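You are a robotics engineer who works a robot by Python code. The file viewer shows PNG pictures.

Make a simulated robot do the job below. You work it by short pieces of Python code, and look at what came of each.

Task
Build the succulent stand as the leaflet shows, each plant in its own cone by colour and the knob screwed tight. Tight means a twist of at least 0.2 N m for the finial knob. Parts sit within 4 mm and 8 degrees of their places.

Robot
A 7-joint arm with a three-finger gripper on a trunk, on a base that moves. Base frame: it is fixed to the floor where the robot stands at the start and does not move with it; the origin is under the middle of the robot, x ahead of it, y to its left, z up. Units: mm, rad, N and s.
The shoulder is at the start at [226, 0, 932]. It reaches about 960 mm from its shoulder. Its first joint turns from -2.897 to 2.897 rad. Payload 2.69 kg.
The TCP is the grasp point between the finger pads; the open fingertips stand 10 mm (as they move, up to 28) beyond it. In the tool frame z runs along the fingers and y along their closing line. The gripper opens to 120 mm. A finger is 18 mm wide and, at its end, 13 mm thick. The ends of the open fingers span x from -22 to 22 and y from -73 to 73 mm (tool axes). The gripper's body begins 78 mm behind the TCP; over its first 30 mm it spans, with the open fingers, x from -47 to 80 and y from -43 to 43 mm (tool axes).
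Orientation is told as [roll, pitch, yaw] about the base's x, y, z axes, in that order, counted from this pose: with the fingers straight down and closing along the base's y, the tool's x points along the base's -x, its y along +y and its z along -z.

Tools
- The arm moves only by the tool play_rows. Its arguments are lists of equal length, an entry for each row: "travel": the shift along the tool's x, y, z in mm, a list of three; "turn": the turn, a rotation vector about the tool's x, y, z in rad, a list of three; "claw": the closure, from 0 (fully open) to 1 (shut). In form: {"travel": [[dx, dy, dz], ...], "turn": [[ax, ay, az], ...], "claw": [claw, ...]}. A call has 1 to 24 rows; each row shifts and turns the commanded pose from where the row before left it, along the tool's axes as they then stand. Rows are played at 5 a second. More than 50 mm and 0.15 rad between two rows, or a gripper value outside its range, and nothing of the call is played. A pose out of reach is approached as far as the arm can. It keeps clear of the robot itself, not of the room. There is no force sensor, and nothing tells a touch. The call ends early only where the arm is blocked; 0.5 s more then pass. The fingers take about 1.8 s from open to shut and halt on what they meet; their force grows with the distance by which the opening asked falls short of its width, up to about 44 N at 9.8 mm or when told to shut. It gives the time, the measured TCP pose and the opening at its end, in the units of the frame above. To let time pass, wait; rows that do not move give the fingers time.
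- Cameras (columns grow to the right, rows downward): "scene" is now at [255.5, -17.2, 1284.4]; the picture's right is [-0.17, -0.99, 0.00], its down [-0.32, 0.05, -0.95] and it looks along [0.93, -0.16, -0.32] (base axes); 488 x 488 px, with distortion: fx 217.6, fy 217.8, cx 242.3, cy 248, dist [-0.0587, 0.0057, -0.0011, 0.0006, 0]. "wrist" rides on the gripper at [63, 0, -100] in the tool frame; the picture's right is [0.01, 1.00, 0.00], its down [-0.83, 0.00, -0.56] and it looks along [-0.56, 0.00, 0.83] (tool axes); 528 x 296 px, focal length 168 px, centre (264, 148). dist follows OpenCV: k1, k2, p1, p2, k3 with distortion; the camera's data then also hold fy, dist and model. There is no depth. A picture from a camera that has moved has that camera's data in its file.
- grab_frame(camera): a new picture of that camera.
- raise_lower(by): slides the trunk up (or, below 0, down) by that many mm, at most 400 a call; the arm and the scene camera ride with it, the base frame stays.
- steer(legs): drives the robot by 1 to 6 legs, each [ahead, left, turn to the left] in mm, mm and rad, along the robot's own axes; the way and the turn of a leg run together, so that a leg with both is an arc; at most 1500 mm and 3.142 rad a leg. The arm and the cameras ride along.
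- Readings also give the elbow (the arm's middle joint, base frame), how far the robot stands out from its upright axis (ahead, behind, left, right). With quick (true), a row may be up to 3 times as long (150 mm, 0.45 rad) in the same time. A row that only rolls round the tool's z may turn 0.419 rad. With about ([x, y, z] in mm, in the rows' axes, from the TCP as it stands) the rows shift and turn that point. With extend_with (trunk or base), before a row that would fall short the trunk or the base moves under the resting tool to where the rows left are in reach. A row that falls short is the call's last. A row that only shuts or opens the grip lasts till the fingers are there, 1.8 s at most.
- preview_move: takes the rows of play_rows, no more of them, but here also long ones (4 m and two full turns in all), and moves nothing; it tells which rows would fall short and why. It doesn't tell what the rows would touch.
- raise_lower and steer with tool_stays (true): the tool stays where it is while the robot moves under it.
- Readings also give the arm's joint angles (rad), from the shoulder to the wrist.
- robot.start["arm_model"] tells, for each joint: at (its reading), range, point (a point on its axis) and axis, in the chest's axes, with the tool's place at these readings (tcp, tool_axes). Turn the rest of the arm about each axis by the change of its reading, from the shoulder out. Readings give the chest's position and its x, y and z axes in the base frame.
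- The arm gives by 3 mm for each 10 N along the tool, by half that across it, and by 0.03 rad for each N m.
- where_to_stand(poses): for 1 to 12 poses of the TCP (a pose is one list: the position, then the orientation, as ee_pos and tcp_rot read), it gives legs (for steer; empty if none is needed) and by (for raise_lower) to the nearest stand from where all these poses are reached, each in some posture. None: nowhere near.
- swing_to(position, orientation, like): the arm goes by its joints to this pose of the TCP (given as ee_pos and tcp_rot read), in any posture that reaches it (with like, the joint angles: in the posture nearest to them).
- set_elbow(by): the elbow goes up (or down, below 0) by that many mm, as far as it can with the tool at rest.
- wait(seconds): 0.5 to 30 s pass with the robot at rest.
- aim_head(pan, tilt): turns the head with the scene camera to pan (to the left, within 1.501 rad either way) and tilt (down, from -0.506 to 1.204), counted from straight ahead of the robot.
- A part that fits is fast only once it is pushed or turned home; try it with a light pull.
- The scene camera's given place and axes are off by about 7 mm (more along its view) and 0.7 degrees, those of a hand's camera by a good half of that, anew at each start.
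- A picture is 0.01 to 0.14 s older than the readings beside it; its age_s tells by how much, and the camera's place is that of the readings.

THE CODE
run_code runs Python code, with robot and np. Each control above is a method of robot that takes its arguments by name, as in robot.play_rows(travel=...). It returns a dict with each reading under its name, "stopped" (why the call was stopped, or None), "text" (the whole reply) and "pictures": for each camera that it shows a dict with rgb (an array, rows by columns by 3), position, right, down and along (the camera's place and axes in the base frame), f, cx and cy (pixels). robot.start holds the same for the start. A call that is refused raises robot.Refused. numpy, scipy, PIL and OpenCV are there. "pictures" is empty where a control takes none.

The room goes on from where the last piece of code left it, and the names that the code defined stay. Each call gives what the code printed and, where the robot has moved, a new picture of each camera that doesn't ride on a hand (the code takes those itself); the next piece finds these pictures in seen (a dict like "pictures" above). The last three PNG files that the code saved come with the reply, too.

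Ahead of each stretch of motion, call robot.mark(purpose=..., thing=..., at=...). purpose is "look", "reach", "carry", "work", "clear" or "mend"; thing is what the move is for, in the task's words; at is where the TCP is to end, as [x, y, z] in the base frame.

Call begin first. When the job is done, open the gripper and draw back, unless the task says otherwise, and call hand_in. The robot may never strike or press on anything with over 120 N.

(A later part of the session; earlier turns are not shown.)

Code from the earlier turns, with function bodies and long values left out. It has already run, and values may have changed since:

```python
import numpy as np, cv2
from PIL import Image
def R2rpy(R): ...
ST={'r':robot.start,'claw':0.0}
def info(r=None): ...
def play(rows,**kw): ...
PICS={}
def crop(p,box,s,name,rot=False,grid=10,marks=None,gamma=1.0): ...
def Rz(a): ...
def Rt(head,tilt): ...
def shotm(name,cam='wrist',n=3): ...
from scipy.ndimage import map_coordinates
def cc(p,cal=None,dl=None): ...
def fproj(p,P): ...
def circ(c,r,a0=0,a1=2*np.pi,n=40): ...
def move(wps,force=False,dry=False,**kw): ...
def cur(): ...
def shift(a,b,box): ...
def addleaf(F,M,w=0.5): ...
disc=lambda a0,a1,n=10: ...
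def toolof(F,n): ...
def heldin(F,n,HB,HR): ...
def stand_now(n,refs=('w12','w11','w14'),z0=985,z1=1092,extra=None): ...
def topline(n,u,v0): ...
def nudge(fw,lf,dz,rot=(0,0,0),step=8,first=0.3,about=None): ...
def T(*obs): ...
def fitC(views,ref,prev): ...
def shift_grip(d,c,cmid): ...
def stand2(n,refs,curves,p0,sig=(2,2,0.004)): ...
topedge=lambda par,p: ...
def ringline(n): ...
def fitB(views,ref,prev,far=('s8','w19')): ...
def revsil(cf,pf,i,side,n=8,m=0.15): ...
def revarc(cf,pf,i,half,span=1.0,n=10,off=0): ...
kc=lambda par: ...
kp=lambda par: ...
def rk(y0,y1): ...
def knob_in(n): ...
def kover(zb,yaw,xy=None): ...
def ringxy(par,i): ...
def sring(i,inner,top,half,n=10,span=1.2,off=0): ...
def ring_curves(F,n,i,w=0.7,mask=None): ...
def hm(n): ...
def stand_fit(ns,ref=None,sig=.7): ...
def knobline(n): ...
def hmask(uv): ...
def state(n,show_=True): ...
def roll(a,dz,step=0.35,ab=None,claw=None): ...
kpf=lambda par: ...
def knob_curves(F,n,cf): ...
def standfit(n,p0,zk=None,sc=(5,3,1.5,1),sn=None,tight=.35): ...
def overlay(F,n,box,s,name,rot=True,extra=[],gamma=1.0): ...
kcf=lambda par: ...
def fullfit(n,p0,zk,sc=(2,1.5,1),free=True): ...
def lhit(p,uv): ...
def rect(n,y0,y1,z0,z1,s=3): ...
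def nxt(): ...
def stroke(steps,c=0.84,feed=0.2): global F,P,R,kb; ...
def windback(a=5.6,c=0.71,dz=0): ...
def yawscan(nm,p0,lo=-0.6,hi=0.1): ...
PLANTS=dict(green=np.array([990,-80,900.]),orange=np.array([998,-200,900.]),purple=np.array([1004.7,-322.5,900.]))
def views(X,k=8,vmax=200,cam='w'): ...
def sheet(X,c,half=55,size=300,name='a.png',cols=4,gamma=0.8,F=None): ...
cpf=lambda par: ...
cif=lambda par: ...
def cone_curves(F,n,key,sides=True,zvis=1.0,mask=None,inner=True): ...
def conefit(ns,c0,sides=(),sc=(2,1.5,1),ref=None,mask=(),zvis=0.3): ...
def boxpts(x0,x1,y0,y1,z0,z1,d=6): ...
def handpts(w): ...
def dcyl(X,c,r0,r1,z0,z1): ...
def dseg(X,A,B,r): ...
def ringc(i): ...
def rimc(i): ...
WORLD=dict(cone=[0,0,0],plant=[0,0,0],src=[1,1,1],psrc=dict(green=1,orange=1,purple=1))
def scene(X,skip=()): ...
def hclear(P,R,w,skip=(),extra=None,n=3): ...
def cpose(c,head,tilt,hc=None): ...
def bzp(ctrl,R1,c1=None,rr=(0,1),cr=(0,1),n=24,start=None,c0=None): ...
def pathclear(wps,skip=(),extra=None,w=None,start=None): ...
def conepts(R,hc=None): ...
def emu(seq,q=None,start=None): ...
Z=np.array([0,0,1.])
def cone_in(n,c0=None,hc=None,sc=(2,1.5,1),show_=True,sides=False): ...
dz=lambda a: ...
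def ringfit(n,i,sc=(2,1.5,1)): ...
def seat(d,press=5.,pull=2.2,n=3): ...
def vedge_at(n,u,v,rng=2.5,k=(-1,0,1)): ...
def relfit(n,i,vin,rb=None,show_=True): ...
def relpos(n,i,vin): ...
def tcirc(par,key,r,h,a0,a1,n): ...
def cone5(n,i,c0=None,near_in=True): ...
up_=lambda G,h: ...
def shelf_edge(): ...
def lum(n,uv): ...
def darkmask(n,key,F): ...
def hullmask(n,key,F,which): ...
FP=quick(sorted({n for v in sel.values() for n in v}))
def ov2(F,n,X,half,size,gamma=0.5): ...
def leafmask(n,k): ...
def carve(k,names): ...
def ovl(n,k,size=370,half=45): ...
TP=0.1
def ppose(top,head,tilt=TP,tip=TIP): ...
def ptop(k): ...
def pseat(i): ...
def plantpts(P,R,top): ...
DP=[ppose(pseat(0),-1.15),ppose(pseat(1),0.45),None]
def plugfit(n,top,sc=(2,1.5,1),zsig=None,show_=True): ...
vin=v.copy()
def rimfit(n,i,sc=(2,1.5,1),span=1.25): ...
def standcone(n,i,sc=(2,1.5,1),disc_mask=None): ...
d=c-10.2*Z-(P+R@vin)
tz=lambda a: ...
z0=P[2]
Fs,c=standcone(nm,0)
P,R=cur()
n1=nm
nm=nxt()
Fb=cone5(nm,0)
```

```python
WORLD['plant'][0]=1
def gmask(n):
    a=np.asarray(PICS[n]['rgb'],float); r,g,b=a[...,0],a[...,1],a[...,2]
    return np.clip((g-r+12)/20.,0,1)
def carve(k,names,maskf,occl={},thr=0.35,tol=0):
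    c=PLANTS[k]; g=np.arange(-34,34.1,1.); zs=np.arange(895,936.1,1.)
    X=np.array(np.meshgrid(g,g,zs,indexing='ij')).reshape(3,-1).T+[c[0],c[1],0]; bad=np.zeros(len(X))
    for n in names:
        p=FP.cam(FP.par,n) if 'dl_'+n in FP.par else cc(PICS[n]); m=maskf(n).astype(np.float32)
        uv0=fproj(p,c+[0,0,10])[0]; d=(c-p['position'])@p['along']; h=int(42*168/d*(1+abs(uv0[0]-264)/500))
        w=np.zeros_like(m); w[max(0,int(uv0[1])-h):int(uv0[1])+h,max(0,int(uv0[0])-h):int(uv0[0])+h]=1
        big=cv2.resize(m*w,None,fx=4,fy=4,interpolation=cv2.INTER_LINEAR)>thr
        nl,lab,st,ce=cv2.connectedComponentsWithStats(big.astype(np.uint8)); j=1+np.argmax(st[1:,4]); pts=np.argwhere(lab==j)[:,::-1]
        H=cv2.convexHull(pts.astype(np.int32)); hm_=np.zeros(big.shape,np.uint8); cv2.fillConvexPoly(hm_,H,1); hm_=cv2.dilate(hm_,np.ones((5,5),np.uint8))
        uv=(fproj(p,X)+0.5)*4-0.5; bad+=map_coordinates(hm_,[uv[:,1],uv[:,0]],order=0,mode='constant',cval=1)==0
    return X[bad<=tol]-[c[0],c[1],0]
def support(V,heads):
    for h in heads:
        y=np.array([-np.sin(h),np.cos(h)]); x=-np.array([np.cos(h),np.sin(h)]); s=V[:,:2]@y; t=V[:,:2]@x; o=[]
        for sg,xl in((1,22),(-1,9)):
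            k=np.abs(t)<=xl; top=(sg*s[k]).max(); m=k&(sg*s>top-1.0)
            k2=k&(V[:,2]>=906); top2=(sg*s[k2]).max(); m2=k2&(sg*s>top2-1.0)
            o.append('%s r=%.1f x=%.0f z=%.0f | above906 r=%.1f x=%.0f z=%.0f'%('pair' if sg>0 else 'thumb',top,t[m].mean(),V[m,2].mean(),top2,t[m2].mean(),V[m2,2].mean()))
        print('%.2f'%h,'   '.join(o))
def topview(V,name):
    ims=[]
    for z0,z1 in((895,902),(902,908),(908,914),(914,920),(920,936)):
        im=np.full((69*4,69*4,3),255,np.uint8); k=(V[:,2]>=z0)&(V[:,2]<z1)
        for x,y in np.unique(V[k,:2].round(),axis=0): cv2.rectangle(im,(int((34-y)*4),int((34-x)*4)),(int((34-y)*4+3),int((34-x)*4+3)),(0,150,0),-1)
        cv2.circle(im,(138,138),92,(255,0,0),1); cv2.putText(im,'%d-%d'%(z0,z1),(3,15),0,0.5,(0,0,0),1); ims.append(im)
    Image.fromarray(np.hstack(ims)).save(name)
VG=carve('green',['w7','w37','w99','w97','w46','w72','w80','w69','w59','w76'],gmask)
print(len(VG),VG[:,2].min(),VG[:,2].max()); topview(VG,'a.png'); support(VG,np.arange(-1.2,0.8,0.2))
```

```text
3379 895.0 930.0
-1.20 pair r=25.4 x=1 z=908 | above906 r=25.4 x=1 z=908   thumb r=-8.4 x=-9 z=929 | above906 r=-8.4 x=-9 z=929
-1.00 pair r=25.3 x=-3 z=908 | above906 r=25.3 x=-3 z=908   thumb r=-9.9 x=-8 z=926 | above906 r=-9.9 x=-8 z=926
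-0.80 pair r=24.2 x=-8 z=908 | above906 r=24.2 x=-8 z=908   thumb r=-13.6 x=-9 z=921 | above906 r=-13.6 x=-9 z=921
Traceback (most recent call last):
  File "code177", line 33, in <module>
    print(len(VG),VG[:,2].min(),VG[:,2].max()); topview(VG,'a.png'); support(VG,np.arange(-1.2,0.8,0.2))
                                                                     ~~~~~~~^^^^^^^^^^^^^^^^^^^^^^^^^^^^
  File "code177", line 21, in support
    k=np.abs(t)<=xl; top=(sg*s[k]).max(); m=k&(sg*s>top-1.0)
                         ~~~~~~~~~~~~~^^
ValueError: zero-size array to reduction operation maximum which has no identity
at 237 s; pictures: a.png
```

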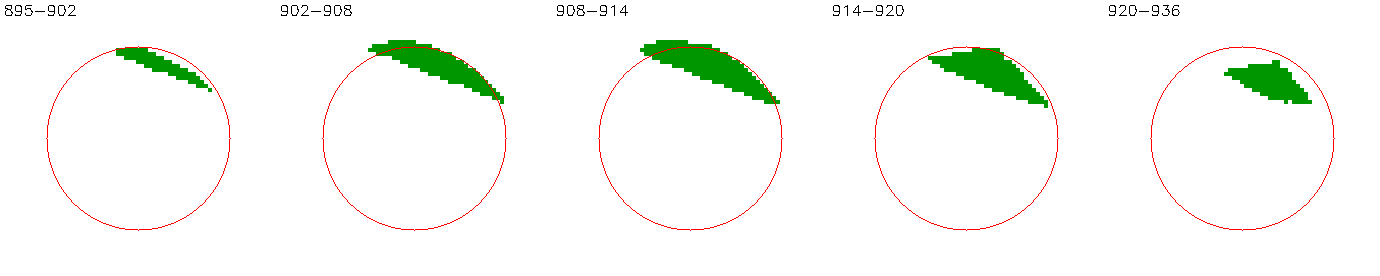

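```python
def gmask(n):
    a=np.asarray(PICS[n]['rgb'],float); r,g,b=a[...,0],a[...,1],a[...,2]
    return np.clip((g-r+10)/20.,0,1)*((g-b)>0.28*g)
def sil_hull(k,n,maskf,thr=0.35):
    c=PLANTS[k]; p=FP.cam(FP.par,n) if 'dl_'+n in FP.par else cc(PICS[n]); m=maskf(n).astype(np.float32)
    reg=np.zeros(m.shape,np.uint8); X=np.vstack([circ(np.r_[c[:2],z],31)[0] for z in(896,922)]+[circ(np.r_[c[:2],934],20)[0]]); cv2.fillConvexPoly(reg,cv2.convexHull(fproj(p,X).round().astype(np.int32)),1)
    big=cv2.resize(m*reg,None,fx=4,fy=4,interpolation=cv2.INTER_LINEAR)>thr
    nl,lab,st,ce=cv2.connectedComponentsWithStats(big.astype(np.uint8)); j=1+np.argmax(st[1:,4]); pts=np.argwhere(lab==j)[:,::-1]
    return p,cv2.convexHull(pts.astype(np.int32)),big.shape
def carve(k,names,maskf,tol=0,show='b.png'):
    c=PLANTS[k]; g=np.arange(-34,34.1,1.); zs=np.arange(895,936.1,1.)
    X=np.array(np.meshgrid(g,g,zs,indexing='ij')).reshape(3,-1).T+[c[0],c[1],0]; bad=np.zeros(len(X)); ims=[]
    for n in names:
        p,H,shp=sil_hull(k,n,maskf); hm_=np.zeros(shp,np.uint8); cv2.fillConvexPoly(hm_,H,1); hm_=cv2.dilate(hm_,np.ones((5,5),np.uint8))
        uv=(fproj(p,X)+0.5)*4-0.5; bad+=map_coordinates(hm_,[uv[:,1],uv[:,0]],order=0,mode='constant',cval=1)==0
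        u0=fproj(p,c+[0,0,10])[0]; h=int(45*168/((c-p['position'])@p['along']))+3; Hp=(H[:,0]+0.5)/4-0.5
        im=cv2.resize(crop(PICS[n],(u0[0]-h,u0[1]-h,u0[0]+h,u0[1]+h),120/h,None,rot=True,grid=0,gamma=0.7,marks=[(np.vstack([Hp,Hp[:1]]),(255,0,0),'l')]),(240,240)); cv2.putText(im,n,(3,15),0,0.5,(255,0,0),1); ims.append(im)
    while len(ims)%6: ims.append(ims[0]*0)
    Image.fromarray(np.vstack([np.hstack(ims[i:i+6]) for i in range(0,len(ims),6)])).save(show)
    return X[bad<=tol]-[c[0],c[1],0]
VG=carve('green',['w7','w37','w99','w97','w46','w72','w80','w69','w76','w84','w88','w94'],gmask)
print(len(VG),VG[:,2].min(),VG[:,2].max()); topview(VG,'a.png'); support(VG,np.arange(-1.2,0.8,0.2))
```

```text
43227 895.0 932.0
-1.20 pair r=25.9 x=7 z=909 | above906 r=25.9 x=7 z=909   thumb r=26.3 x=-7 z=909 | above906 r=26.3 x=-7 z=909
-1.00 pair r=27.6 x=5 z=910 | above906 r=27.6 x=5 z=910   thumb r=27.2 x=-2 z=909 | above906 r=27.2 x=-2 z=909
-0.80 pair r=28.3 x=1 z=910 | above906 r=28.3 x=1 z=910   thumb r=26.9 x=-2 z=910 | above906 r=26.9 x=-2 z=910
-0.60 pair r=27.8 x=-3 z=910 | above906 r=27.8 x=-3 z=910   thumb r=27.4 x=-2 z=910 | above906 r=27.4 x=-2 z=910
-0.40 pair r=27.2 x=-3 z=909 | above906 r=27.2 x=-3 z=909   thumb r=27.7 x=0 z=910 | above906 r=27.7 x=0 z=910
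-0.20 pair r=26.5 x=-2 z=909 | above906 r=26.5 x=-2 z=909   thumb r=27.3 x=0 z=908 | above906 r=27.3 x=0 z=908
-0.00 pair r=26.0 x=2 z=908 | above906 r=26.0 x=2 z=908   thumb r=27.0 x=2 z=907 | above906 r=27.0 x=2 z=907
0.20 pair r=27.3 x=2 z=907 | above906 r=27.3 x=2 z=907   thumb r=26.9 x=4 z=906 | above906 r=26.9 x=5 z=907
0.40 pair r=27.5 x=-2 z=907 | above906 r=27.5 x=-2 z=907   thumb r=25.6 x=7 z=905 | above906 r=25.6 x=7 z=907
0.60 pair r=26.8 x=-5 z=908 | above906 r=26.8 x=-5 z=908   thumb r=23.5 x=7 z=904 | above906 r=23.2 x=7 z=907
at 237 s; pictures: b.png, a.png
```

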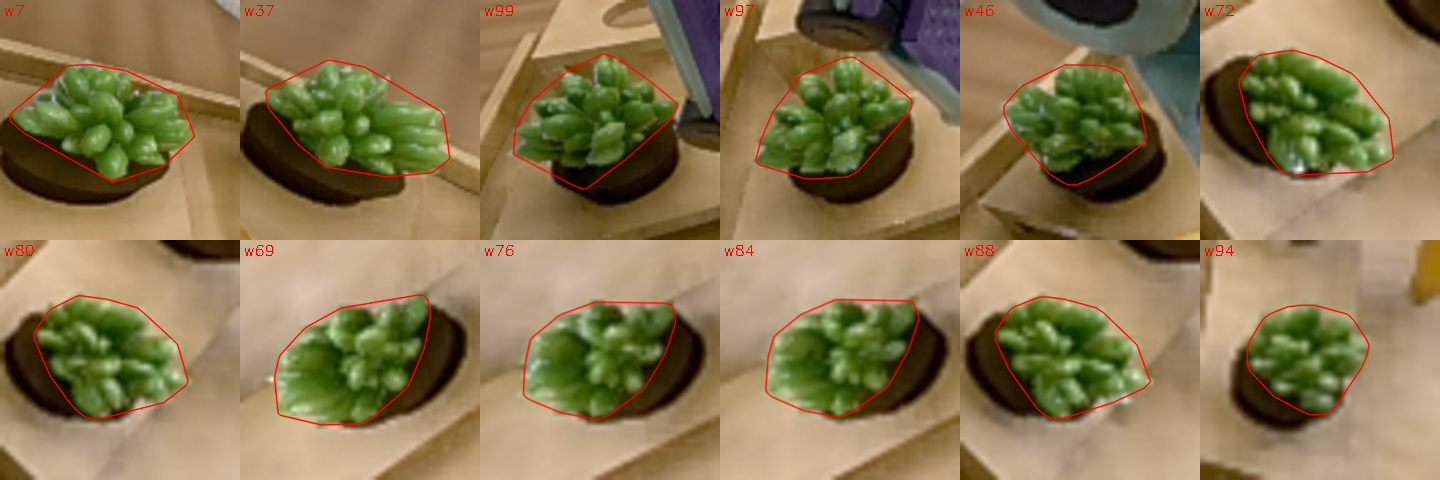

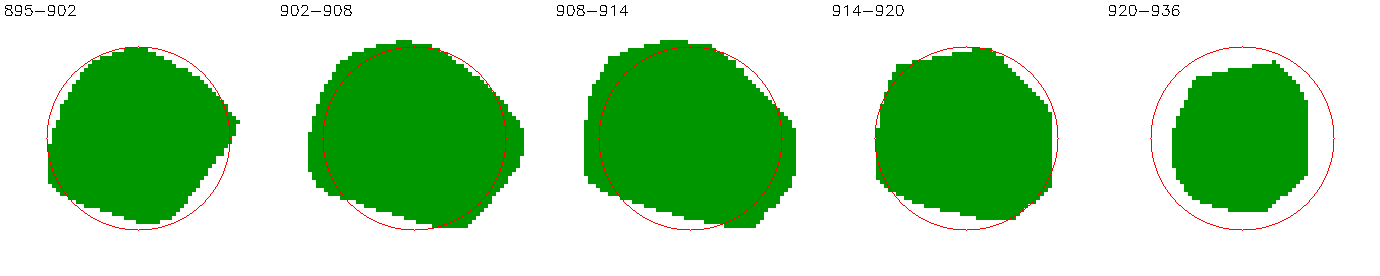

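```python
G=ppose(ptop('green'),-0.15,tip=12.5); Pre=G[0]+40*Z; P,R=cur()
wps=bzp([P+[-22,30,115],[955,315,1065],[950,60,1050],Pre+[-5,10,50],Pre],G[1],0.40,rr=(0.12,0.85),cr=(0.2,0.8))
pc=pathclear(wps,skip=('cone0',)); print(pc); print(np.array([w[0] for w in wps[:12]]).round())
robot.mark(purpose='reach',thing='green plant',at=G[0].round(1).tolist())
if pc[0][0]>=3 and [n for d,n in pc if d<18 and n not in('plant0','ring0','green')]==[]:
    r=move(wps,v=42)
    nm=nxt(); shotm(nm); shotm('s'+nm[1:],'scene'); print(cur()[0],Pre)
    Fp,t,v=plugfit(nm,ptop('green'),zsig=0.7); overlay(Fp,nm,(170,20,370,190),6,'a.png',gamma=0.7)
    crop(PICS['s'+nm[1:]],(120,255,220,385),7,'b.png')
```

```text
[(2, 'plant0'), (20, 'green'), (22, 'cone1'), (27, 'post'), (32, 'ring0')]
[[1106.  275. 1014.]
 [1096.  279. 1032.]
 [1082.  282. 1047.]
 [1065.  279. 1058.]
 [1047.  271. 1064.]
 [1031.  258. 1066.]
 [1018.  241. 1066.]
 [1008.  224. 1064.]
 [ 999.  205. 1062.]
 [ 992.  186. 1060.]
 [ 987.  166. 1057.]
 [ 982.  146. 1053.]]
at 237 s; pictures: none, as the robot has not moved
```

```python
P1=P+[-2,4,24]
wps=[(P1,R,ST['claw'])]+bzp([P+[-20,32,110],[955,315,1065],[950,60,1050],Pre+[-5,10,50],Pre],G[1],0.40,rr=(0.08,0.85),cr=(0.2,0.8),start=(P1,R))
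pc=pathclear(wps,skip=('cone0',)); print(pc)
if pc[0][0]>=4 and [n for d,n in pc if d<18 and n not in('plant0','ring0','green')]==[]:
    r=move(wps,v=42)
    nm=nxt(); shotm(nm); shotm('s'+nm[1:],'scene'); print(cur()[0],Pre)
    Fp,t,v=plugfit(nm,ptop('green'),zsig=0.7); overlay(Fp,nm,(170,20,370,190),6,'a.png',gamma=0.7)
    crop(PICS['s'+nm[1:]],(120,255,220,385),7,'b.png')
```

```text
[(5, 'plant0'), (20, 'green'), (22, 'cone1'), (25, 'post'), (30, 'ring0')]
rows 14 clear table/post/wall [106.  43.  83.] min elbow z 1069.0 end q [ 1.31  1.62 -1.15  1.96  1.7  -1.88  0.92] err 0.0
{'stopped': None, 'time_s': 240.6, 'ee_pos': [990.5, -79.3, 973.5], 'tcp_rot': [-0.002, -0.097, -0.151], 'width': 71.1, 'joint angles': [1.375, 1.798, -1.267, 1.957, 1.824, -1.696, 0.881], 'elbow': [689.2, -289.6, 1128.9], 'chest position': [454.7, 25.8, 1037.7], 'robot x, y, heading': [327.2, 12.8, 0.089]}
[990.283 -80.351 972.859] [990.112 -80.055 971.888]
w130 plug top [992.4 -80.8 892.1] +- [0.21 0.13 0.63] in tool [ 5.69 -0.21 80.56] pts 30
at 241 s; pictures: scene, a.png, b.png
```

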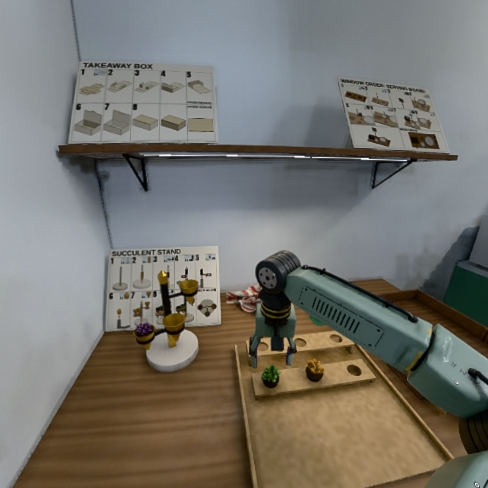

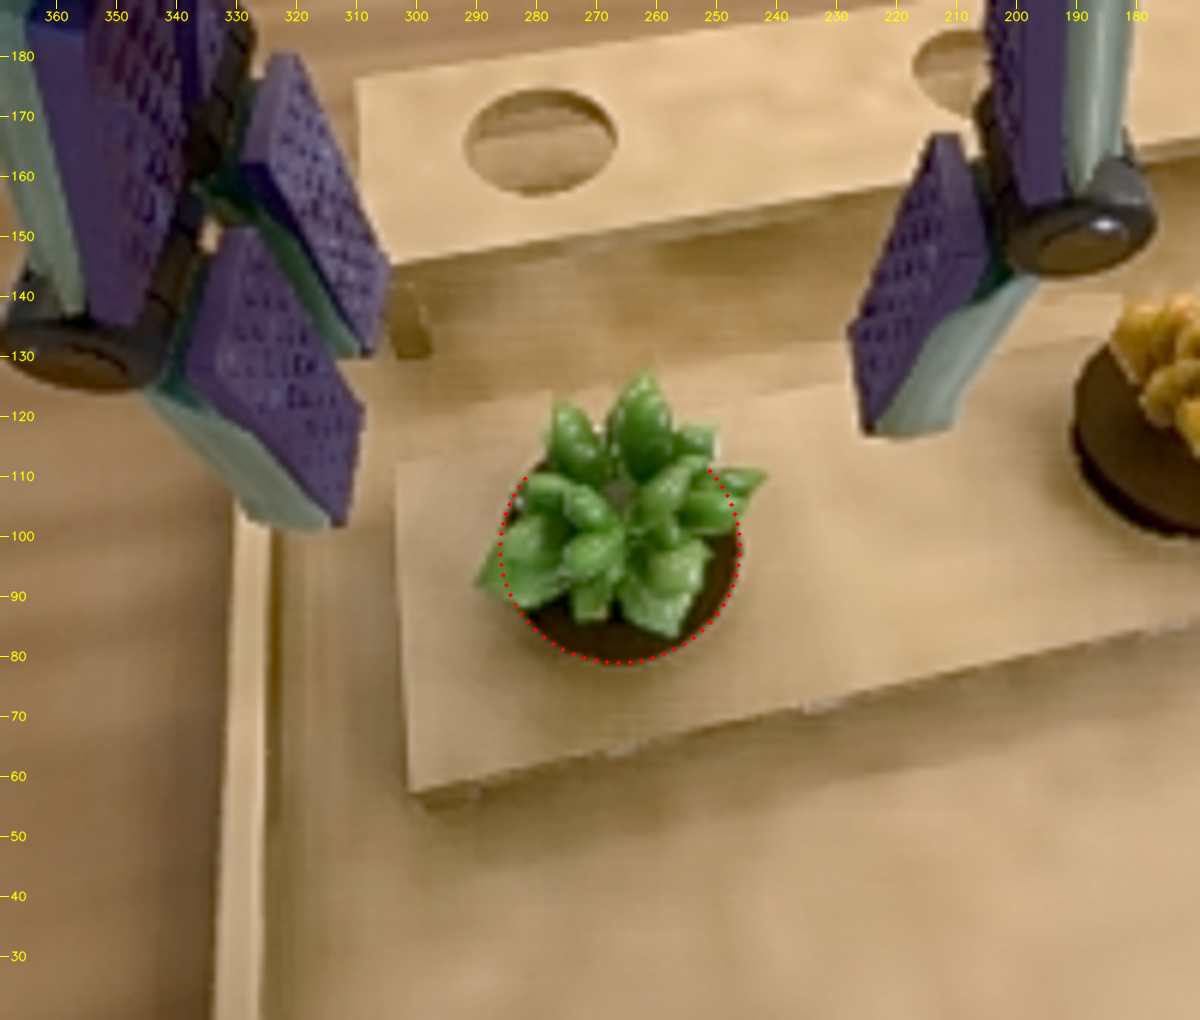

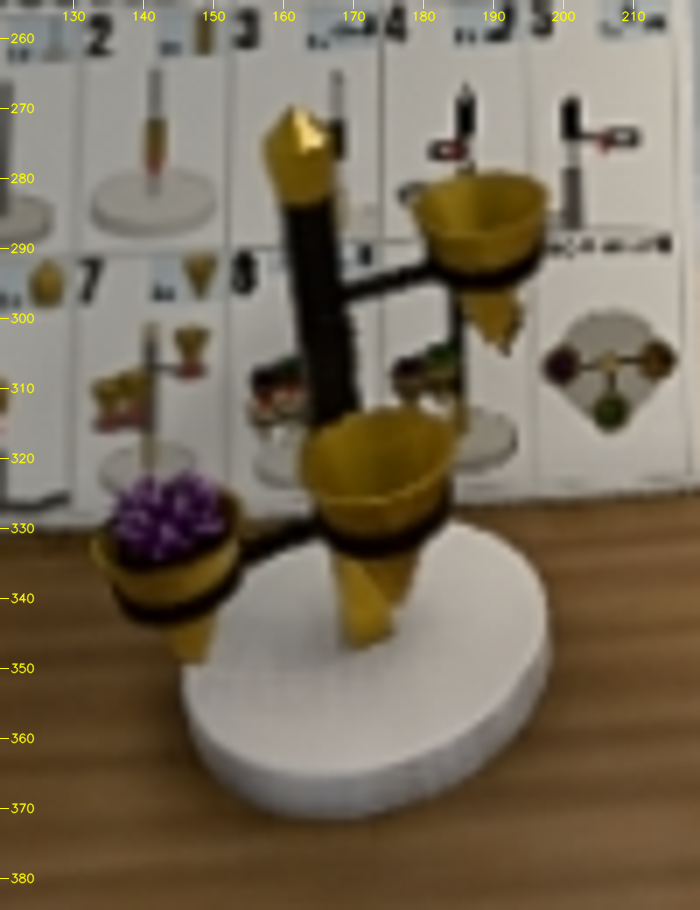

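```python
Image.fromarray(np.hstack([cv2.resize(crop(PICS[n],b,500/(b[2]-b[0]),None,rot=True,gamma=0.7,grid=5),(500,500)) for n,b in(('w130',(235,70,295,130)),('w97',(340,72,400,132)),('w99',(350,98,426,174)))])).save('a.png')
VG=carve('green',['w130','w7','w37','w99','w97','w46','w72','w80','w69','w76','w84','w88'],gmask)
support(VG,np.arange(-0.6,0.6,0.15))
```

```text
-0.60 pair r=20.9 x=-6 z=903 | above906 r=20.1 x=-10 z=907   thumb r=23.0 x=-2 z=911 | above906 r=23.0 x=-2 z=911
-0.45 pair r=20.3 x=5 z=903 | above906 r=19.5 x=12 z=907   thumb r=24.7 x=-7 z=908 | above906 r=24.7 x=-7 z=909
-0.30 pair r=22.1 x=13 z=906 | above906 r=21.8 x=15 z=907   thumb r=26.1 x=-7 z=907 | above906 r=26.1 x=-7 z=907
-0.15 pair r=23.8 x=11 z=906 | above906 r=23.7 x=12 z=907   thumb r=26.8 x=-3 z=907 | above906 r=26.8 x=-3 z=907
0.00 pair r=25.0 x=9 z=907 | above906 r=25.0 x=9 z=907   thumb r=27.0 x=-0 z=906 | above906 r=27.0 x=-0 z=906
0.15 pair r=26.4 x=6 z=907 | above906 r=26.4 x=6 z=908   thumb r=27.0 x=2 z=906 | above906 r=27.0 x=3 z=907
0.30 pair r=27.1 x=2 z=907 | above906 r=27.1 x=2 z=908   thumb r=26.4 x=6 z=906 | above906 r=26.4 x=7 z=907
0.45 pair r=27.3 x=-1 z=908 | above906 r=27.3 x=-1 z=908   thumb r=25.2 x=7 z=904 | above906 r=25.2 x=7 z=907
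at 241 s; pictures: a.png, b.png
```

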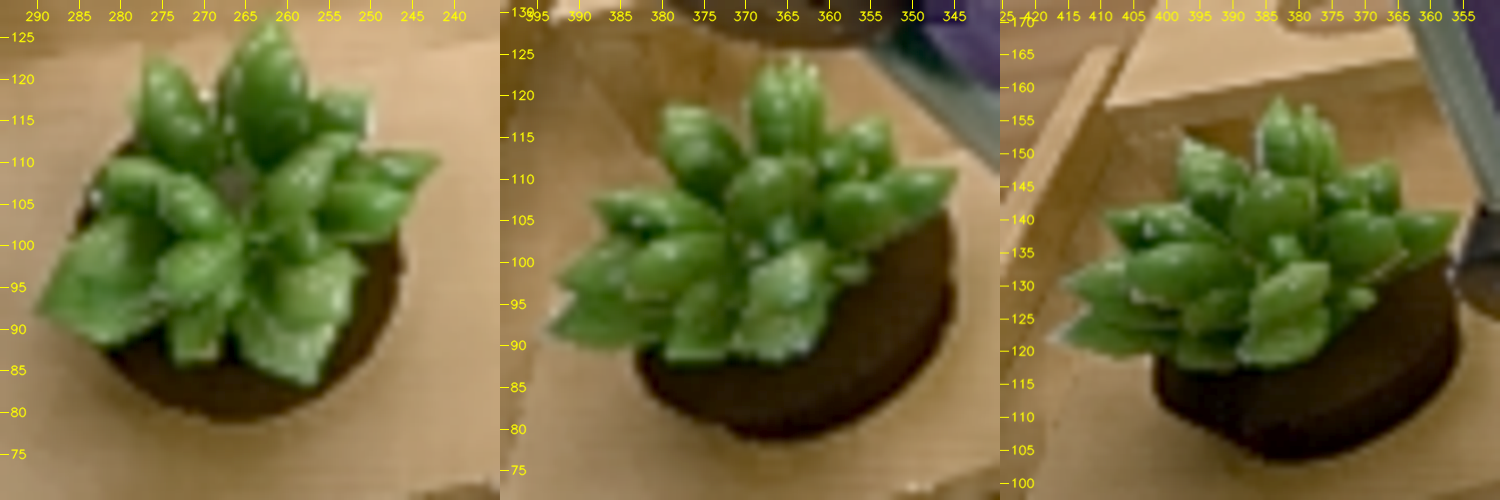

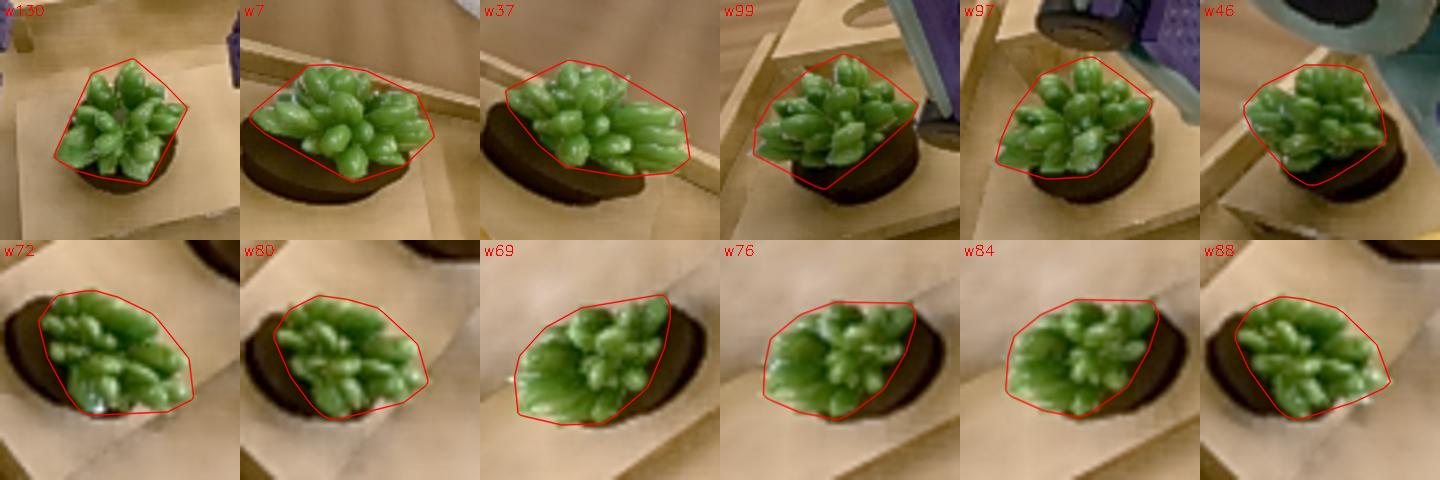

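```python
c=np.r_[PLANTS['green'][:2],0]
tipsG={'R':T(('w130',(241.7,110.3)),('w97',(344.8,111.1)),('w99',(355.8,141))),
 'L':T(('w130',(290,92.3)),('w97',(393.7,91.8)),('w99',(417,122))),
 'R2':T(('w130',(245,105.5)),('w97',(352,107)),('w99',(365.5,140))),
 'front':T(('w130',(256.8,83.5)),('w97',(370.7,88.8)),('w99',(389,118.5))),
 'back':T(('w130',(261.7,127.2)),('w97',(364,125)),('w99',(383,158.5)))}
for k,(X,e) in tipsG.items(): print(k,(X-c).round(1),e)
```

```text
R [  0.7 -28.1 909.5] [[-0.0, 0.1], [-0.4, 0.1], [0.5, -0.2]]
L [-11.4  25.2 909.3] [[0.1, -0.2], [-0.2, 0.2], [0.0, 0.0]]
R2 [ -7.7 -22.  915.9] [[-0.0, -0.5], [-0.2, 1.1], [0.3, -0.8]]
front [-28.1  -4.8 914.3] [[1.3, -1.7], [-1.4, 0.4], [-0.1, 1.4]]
back [ 13.6  -8.3 928.5] [[-0.3, 0.1], [1.5, -0.2], [-1.5, -0.1]]
at 241 s; pictures: none, as the robot has not moved
```

```python
hd_=0.05; top=np.r_[(t[:2]+PLANTS['green'][:2])/2,892.]
G=ppose(top+Rz(hd_)@[0,-1.2,0],hd_,tip=12.5)
r=move([(G[0]+0.4*(Pre-cur()[0])*[-1,-1,0],G[1],0.42)],v=16,wv=0.08)
nm=nxt(); shotm(nm); Fp,t,v=plugfit(nm,ptop('green'),zsig=0.7); want=G[1].T@(top-G[0]); print('want',want)
overlay(Fp,nm,(190,60,350,190),7,'a.png',gamma=0.7)
```

```text
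rows 4 clear table/post/wall [124. 260. 454.] min elbow z 1101.0 end q [ 1.39  1.72 -1.32  2.    1.75 -1.65  0.68] err 0.0
{'stopped': None, 'time_s': 241.9, 'ee_pos': [990.7, -80.2, 932.0], 'tcp_rot': [0.001, -0.096, 0.057], 'width': 70.3, 'joint angles': [1.389, 1.721, -1.323, 2.004, 1.752, -1.655, 0.682], 'elbow': [679.9, -298.9, 1099.1], 'chest position': [454.8, 25.8, 1038.2], 'robot x, y, heading': [327.2, 12.8, 0.089]}
w131 plug top [993.  -80.6 891.5] +- [0.25 0.12 0.63] in tool [ 1.25  0.03 40.38] pts 32
want [ 1.747  1.6   39.913]
at 242 s; pictures: scene, a.png
```

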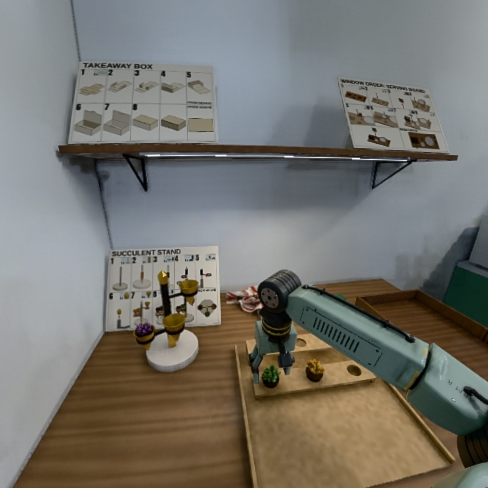

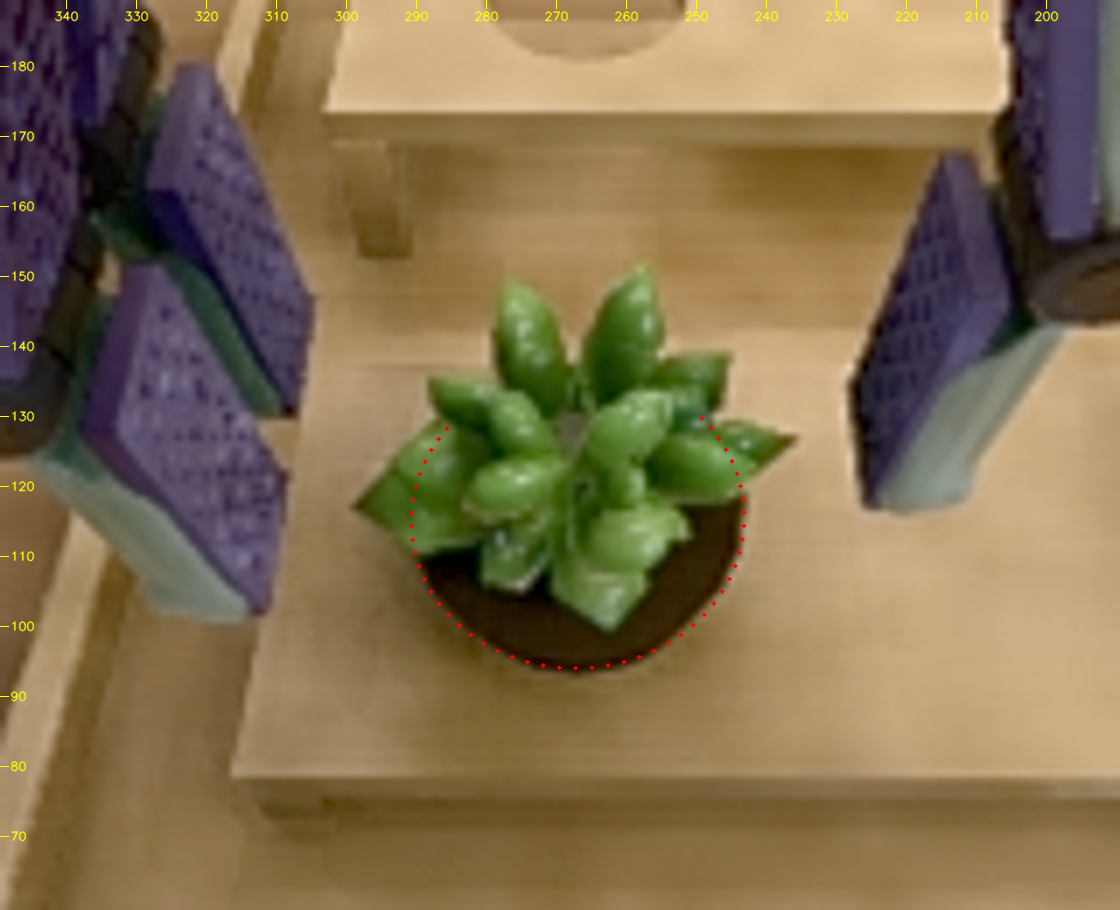

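```python
r=play(dict(travel=[[0,-0.2,0.5],[0,0,0]],turn=[[0,0,0]]*2,claw=[0.5,0.59])); info()
n1=nm; nm=nxt(); shotm(nm); Fp,t,v=plugfit(nm,t,zsig=0.7); print('shift on closing',shift(n1,nm,(250,105,285,135))); a=overlay(Fp,nm,(205,70,330,170),6,None,gamma=0.7)
vin=v.copy(); n0=nm
if r['width']>51 and abs(v[1])<1.5:
    robot.mark(purpose='carry',thing='green plant to the front cone',at=DP[1][0].round(1).tolist())
    P,R=cur(); r=move([(P+36*Z,R)],v=16)
    nm=nxt(); shotm(nm); Pt,Rt_=cur(); Fp,t,v=plugfit(nm,Pt+Rt_@vin); print('slip',shift(n0,nm,(250,105,285,135)))
    a=np.hstack([a,overlay(Fp,nm,(205,70,330,170),6,None,gamma=0.7)])
Image.fromarray(a).save('a.png')
```

```text
{'stopped': None, 'time_s': 243.1, 'ee_pos': [990.6, -80.2, 932.4], 'tcp_rot': [-0.001, -0.098, 0.054], 'width': 54.7, 'joint angles': [1.389, 1.723, -1.323, 2.004, 1.752, -1.655, 0.684], 'elbow': [685.1, -295.6, 1101.3], 'chest position': [454.8, 25.8, 1038.2], 'robot x, y, heading': [327.2, 12.8, 0.089]}
w132 plug top [992.8 -79.4 890.9] +- [0.31 0.16 0.67] in tool [ 1.42  1.35 41.32] pts 30
shift on closing (array([ 1.27, -0.21]), 0.951)
rows 4 clear table/post/wall [129. 260. 458.] min elbow z 1104.0 end q [ 1.38  1.77 -1.26  1.96  1.81 -1.7   0.67] err 0.0
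{'stopped': None, 'time_s': 244.4, 'ee_pos': [990.9, -82.1, 966.0], 'tcp_rot': [0.001, -0.096, 0.054], 'width': 54.5, 'joint angles': [1.384, 1.773, -1.265, 1.957, 1.819, -1.693, 0.665], 'elbow': [685.7, -292.3, 1119.1], 'chest position': [456.0, 26.3, 1037.3], 'robot x, y, heading': [327.2, 12.8, 0.089]}
w133 plug top [996.4 -81.1 920.2] +- [0.47 0.11 1.31] in tool [-1.08  1.01 46.32] pts 32
slip (array([-0.13,  0.06]), 0.988)
at 244 s; pictures: scene, a.png
```

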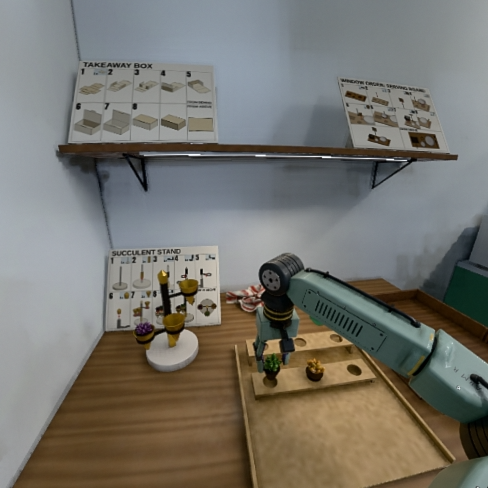

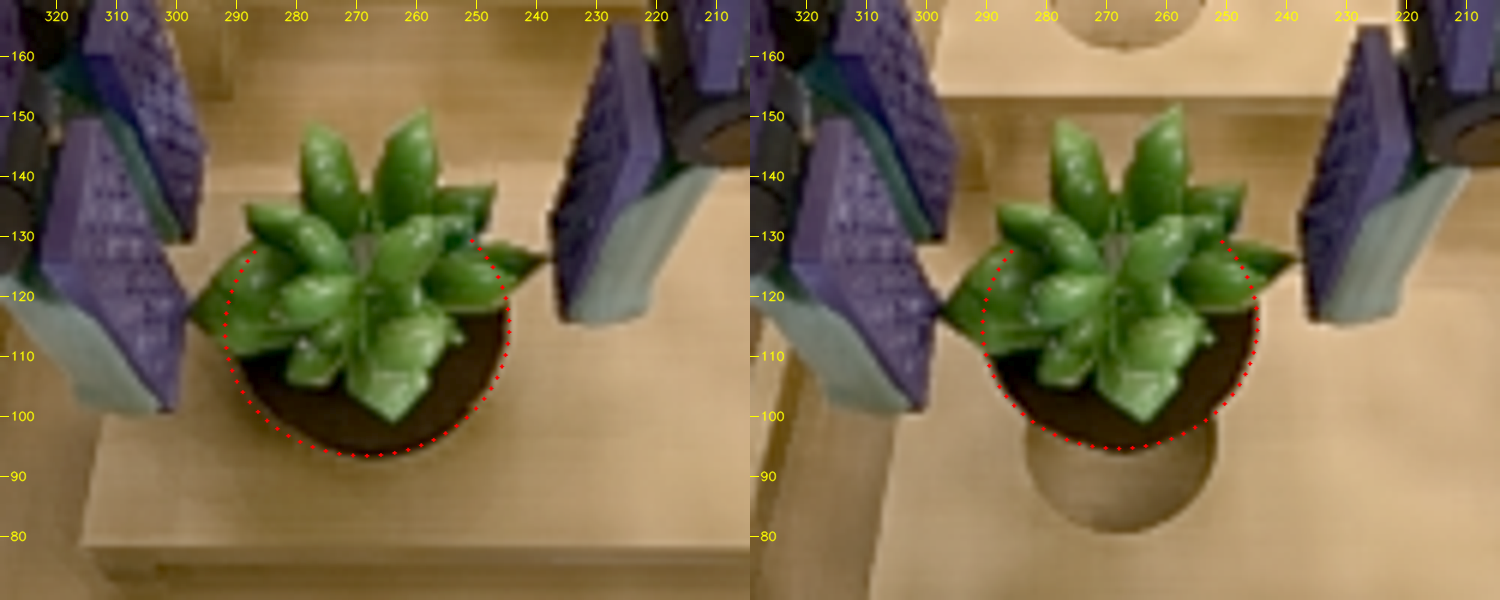

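```python
vin=np.array([1.2,1.25,40.7]); WORLD['psrc']['green']=0
P,R=cur(); top=P+R@vin; Rd=Rt(0.4,TP); D=(pseat(1)-Rd@vin,Rd); PreD=D[0]+56*Z; EX=plantpts(P,R,top)
wps=bzp([P+[0,15,110],PreD+[-55,-85,35],PreD],Rd,rr=(0.05,0.9)); pc=pathclear(wps,extra=EX,w=55); print(pc)
if pc[0][0]>=8 and pc[1][0]>=15:
    r=move(wps,v=36)
    nm=nxt(); shotm(nm); print('slip',shift(n0,nm,(255,108,283,133)))
    Fs,c=standcone(nm,1); P,R=cur(); print(P,PreD,R2rpy(R),'plug-seat',(P+R@vin-c+10.5*Z).round(2))
    overlay(Fs,nm,(200,40,330,200),7,'a.png',extra=[circ(c,29.9)[0],circ(c-66*Z,2)[0],circ(P+R@vin,22.9)[0]],gamma=0.7)
```

```text
[(12, 'cone1'), (27, 'rackF'), (32, 'bar1'), (32, 'ring1'), (33, 'table')]
rows 11 clear table/post/wall [157.  97. 220.] min elbow z 1129.0 end q [ 0.64  2.04 -1.29  1.37  1.95 -1.82  0.55] err 0.0
{'stopped': None, 'time_s': 247.1, 'ee_pos': [1082.5, 168.3, 1108.0], 'tcp_rot': [-0.002, -0.098, 0.396], 'width': 54.5, 'joint angles': [0.63, 2.037, -1.29, 1.365, 1.941, -1.829, 0.557], 'elbow': [845.4, -97.2, 1208.7], 'chest position': [455.6, 25.9, 1037.9], 'robot x, y, heading': [327.2, 12.8, 0.089]}
slip (array([-0.17, -0.59]), 0.93)
post [1147.71  203.16    0.49] dz [0.88] rim [1084.   169.4 1020.5] model [1082.5  170.  1019.6] [0.   0.32 0.88]
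[1082.362  167.974 1108.737] [1080.342  167.705 1106.032] [-0.    -0.099  0.396] plug-seat [ 0.48  0.87 58.12]
at 247 s; pictures: scene, a.png
```

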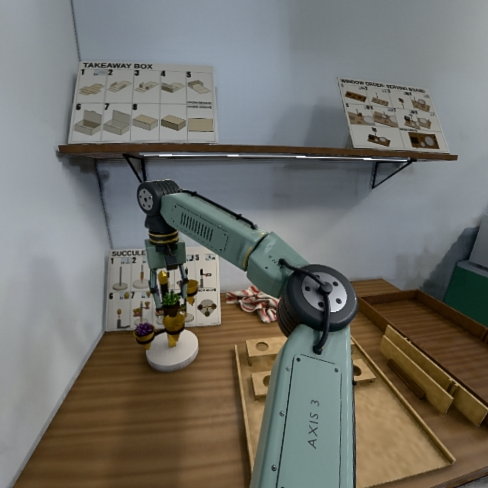

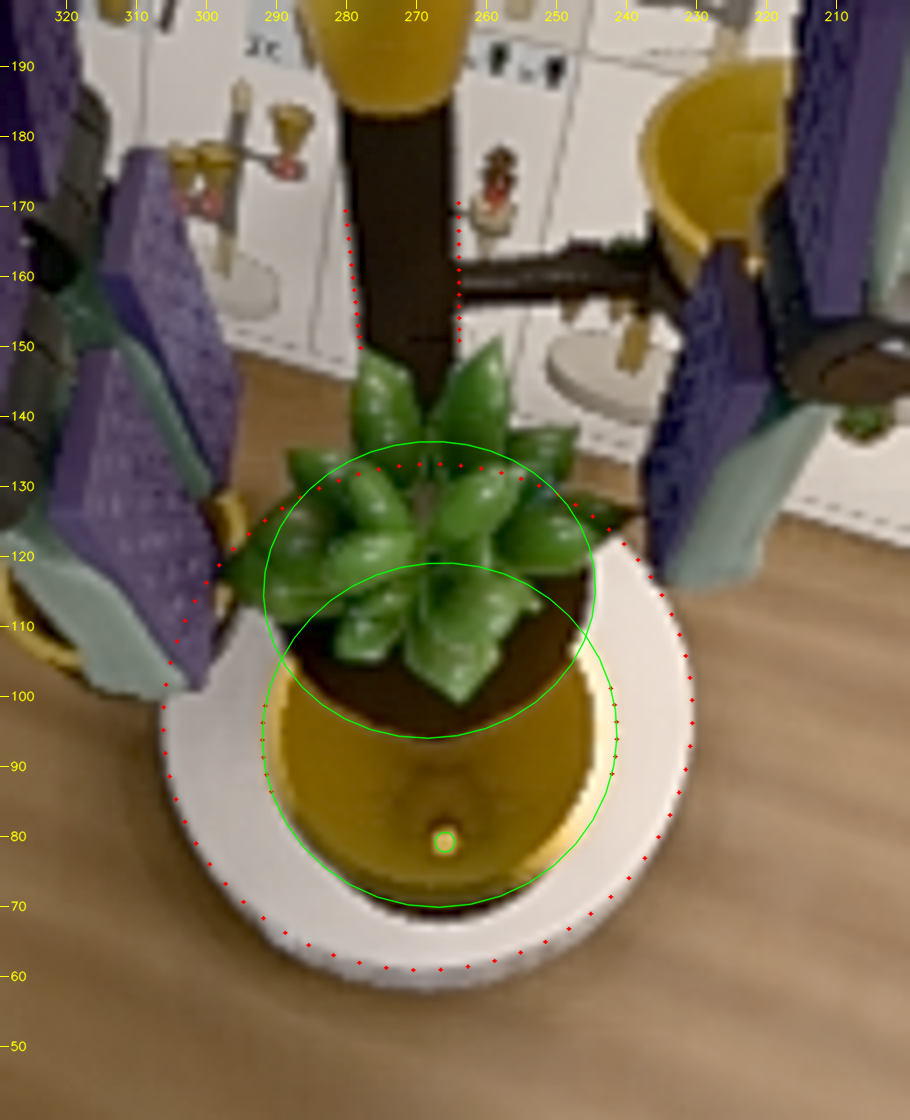

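```python
P,R=cur(); d=c-10.5*Z-(P+R@vin)
r=move([(P+d*[0.7,0.7,1]+7*Z,R)],v=15)
nm=nxt(); shotm(nm); Fs,c=standcone(nm,1); P,R=cur(); e=P+R@vin-c+10.5*Z; print('plug-seat',e.round(2),R2rpy(R))
overlay(Fs,nm,(200,50,330,200),7,'a.png',extra=[circ(c,29.9)[0],circ(P+R@vin,22.9)[0]],gamma=0.7)
```

```text
rows 5 clear table/post/wall [140.  54. 220.] min elbow z 1186.0 end q [ 0.67  1.97 -1.33  1.48  1.9  -1.75  0.6 ] err 0.0
{'stopped': None, 'time_s': 248.5, 'ee_pos': [1081.4, 169.7, 1055.8], 'tcp_rot': [-0.001, -0.098, 0.396], 'width': 54.5, 'joint angles': [0.668, 1.965, -1.325, 1.487, 1.901, -1.751, 0.604], 'elbow': [850.9, -114.7, 1181.6], 'chest position': [455.7, 26.0, 1038.4], 'robot x, y, heading': [327.2, 12.8, 0.089]}
post [1146.18  203.76    0.49] dz [0.44] rim [1082.4  170.1 1020.1] model [1082.5  170.  1019.6] [-0.08  0.08  0.57]
plug-seat [-0.3   1.14  5.72] [ 0.001 -0.098  0.397]
at 248 s; pictures: scene, a.png
```

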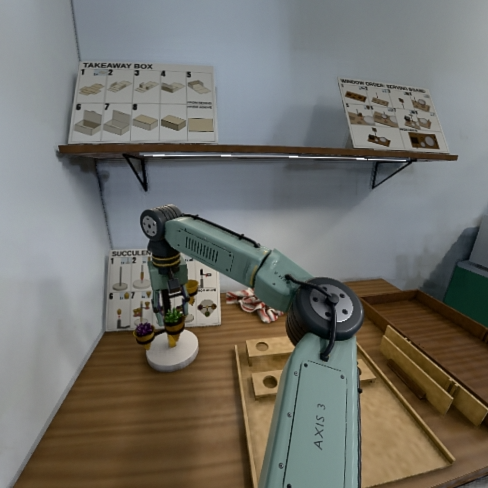

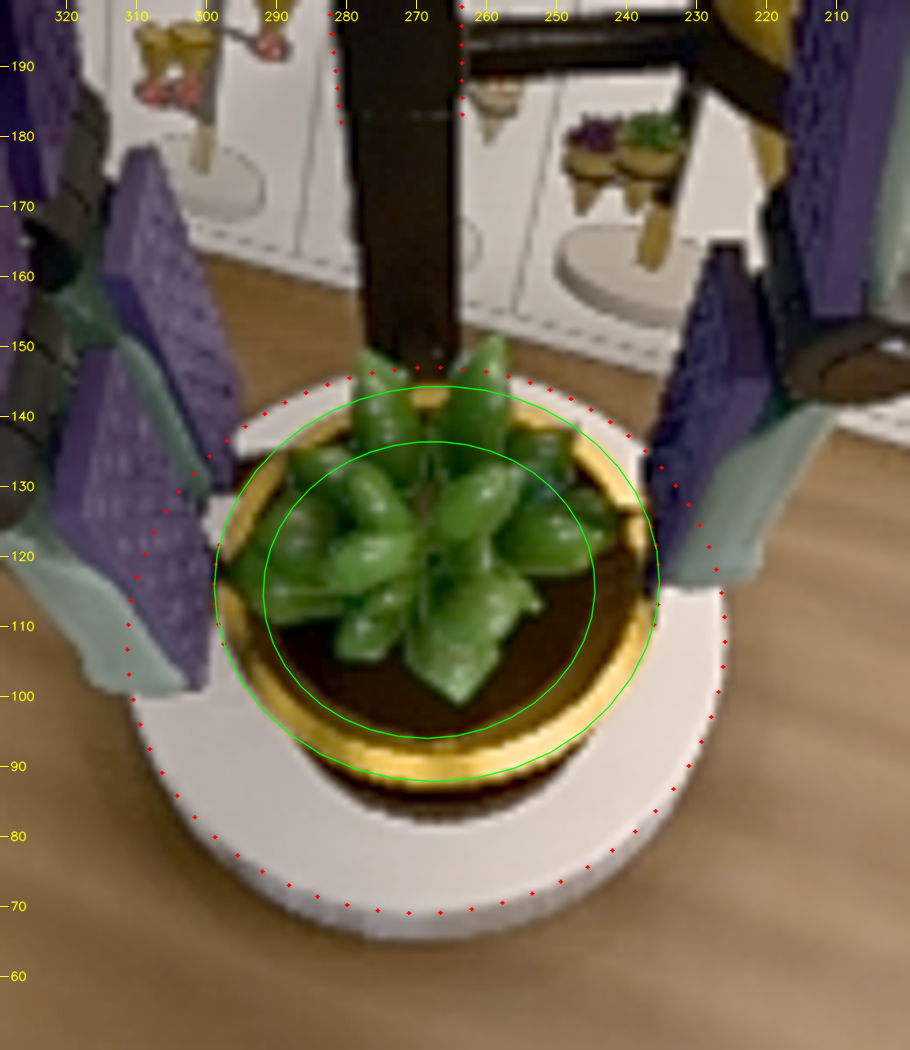

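```python
P,R=cur(); tz=lambda a:(R.T@np.array(a,float)).tolist(); z0=P[2]
r=play(dict(travel=[tz([0.2,-0.7,-3.2]),tz([0.1,-0.3,-2.8]),tz([0,0,-2.6]),[0,0,0]],turn=[[0,0,0]]*4,claw=[ST['claw']]*4)); info()
n1=nm; nm=nxt(); shotm(nm); Fs,c=standcone(nm,1); P,R=cur(); e=P+R@vin-c+10.5*Z; print('moved',P[2]-z0,'plug-seat',e.round(2),R2rpy(R),'slip',shift(n1,nm,(252,105,283,132)))
a=overlay(Fs,nm,(215,70,320,170),6,None,extra=[circ(c,29.9)[0],circ(P+R@vin,22.9)[0]],gamma=0.6)
if r['stopped'] is None and e[2]<1.5 and np.linalg.norm(e[:2])<1.5:
    robot.mark(purpose='clear',thing='green plant',at=(cur()[0]+[-20,-10,45]).round(1).tolist())
    r=play(dict(travel=[tz([0,0,2.0]),[0,0,0]],turn=[[0,0,0]]*2,claw=[ST['claw'],0.42])); info()
    n1=nm; nm=nxt(); shotm(nm); print('plant',shift(n1,nm,(252,105,283,132)),'rim',shift(n1,nm,(252,82,283,96)))
    Fb=cone5(nm,1); a=np.hstack([a,overlay(Fb,nm,(215,70,320,170),6,None,gamma=0.6)])
Image.fromarray(a).save('a.png')
```

```text
{'stopped': None, 'time_s': 249.3, 'ee_pos': [1079.7, 167.7, 1050.5], 'tcp_rot': [-0.001, -0.105, 0.396], 'width': 54.5, 'joint angles': [0.679, 1.955, -1.325, 1.51, 1.888, -1.738, 0.611], 'elbow': [851.2, -120.0, 1181.3], 'chest position': [453.8, 27.1, 1038.1], 'robot x, y, heading': [327.2, 12.8, 0.089]}
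post [1146.77  203.84    0.49] dz [-1.2] rim [1082.8  170.6 1018.4] model [1082.5  170.  1019.6] [-0.03  0.57  0.53]
moved -7.091497333561847 plug-seat [-0.45 -0.69  0.28] [-0.001 -0.104  0.397] slip (array([0.06, 0.09]), 0.991)
{'stopped': None, 'time_s': 250.2, 'ee_pos': [1081.5, 166.2, 1051.2], 'tcp_rot': [-0.001, -0.103, 0.396], 'width': 69.3, 'joint angles': [0.682, 1.97, -1.333, 1.506, 1.904, -1.731, 0.606], 'elbow': [845.2, -117.3, 1182.5], 'chest position': [455.6, 26.8, 1036.0], 'robot x, y, heading': [327.2, 12.8, 0.089]}
plant (array([0.85, 0.6 ]), 0.958) rim (array([0.97, 0.55]), 0.989)
w137 cone [1084.4  171.2 1015.7] cone-ring (fw,left,up) [ 1.59  0.89 25.21] tilt deg [ 9.2 -0.2] +- [0.6 0.8]
at 250 s; pictures: scene, a.png
```

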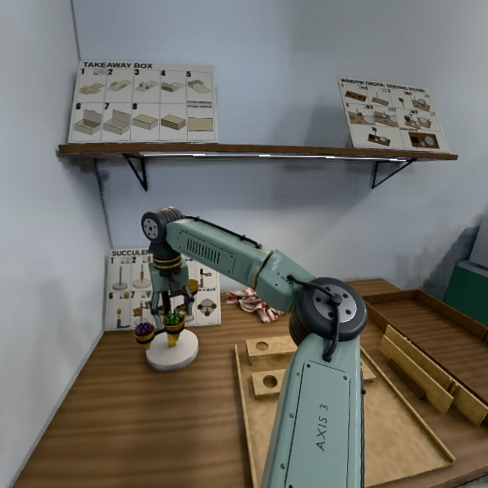

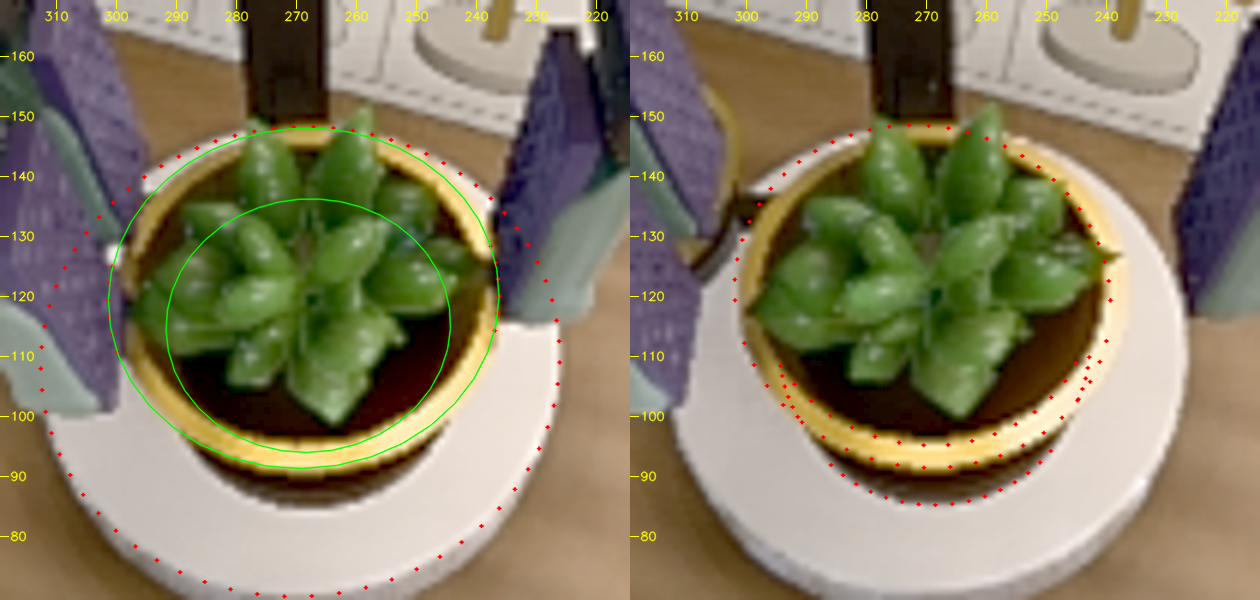

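```python
WORLD['plant'][1]=1
X=PLANTS['orange']+[0,0,12]; vs=views(X,14,vmax=205); print([(d,n) for d,n,_ in vs])
vs=[v for v in views(X,100,vmax=205) if v[1] in('w130','w133','w122','w125','w7','w37','w28','w97','w98','w131','w124','w29')]; sheet(X,vs,half=42,size=375,name='a.png',gamma=0.8)
```

```text
[(124, 'w7'), (129, 'w124'), (132, 'w123'), (139, 'w37'), (146, 'w131'), (147, 'w132'), (158, 'w122'), (158, 'w125'), (168, 'w47'), (173, 'w133'), (189, 'w30'), (190, 'w29'), (194, 'w130'), (208, 'w99')]
at 250 s; pictures: a.png
```

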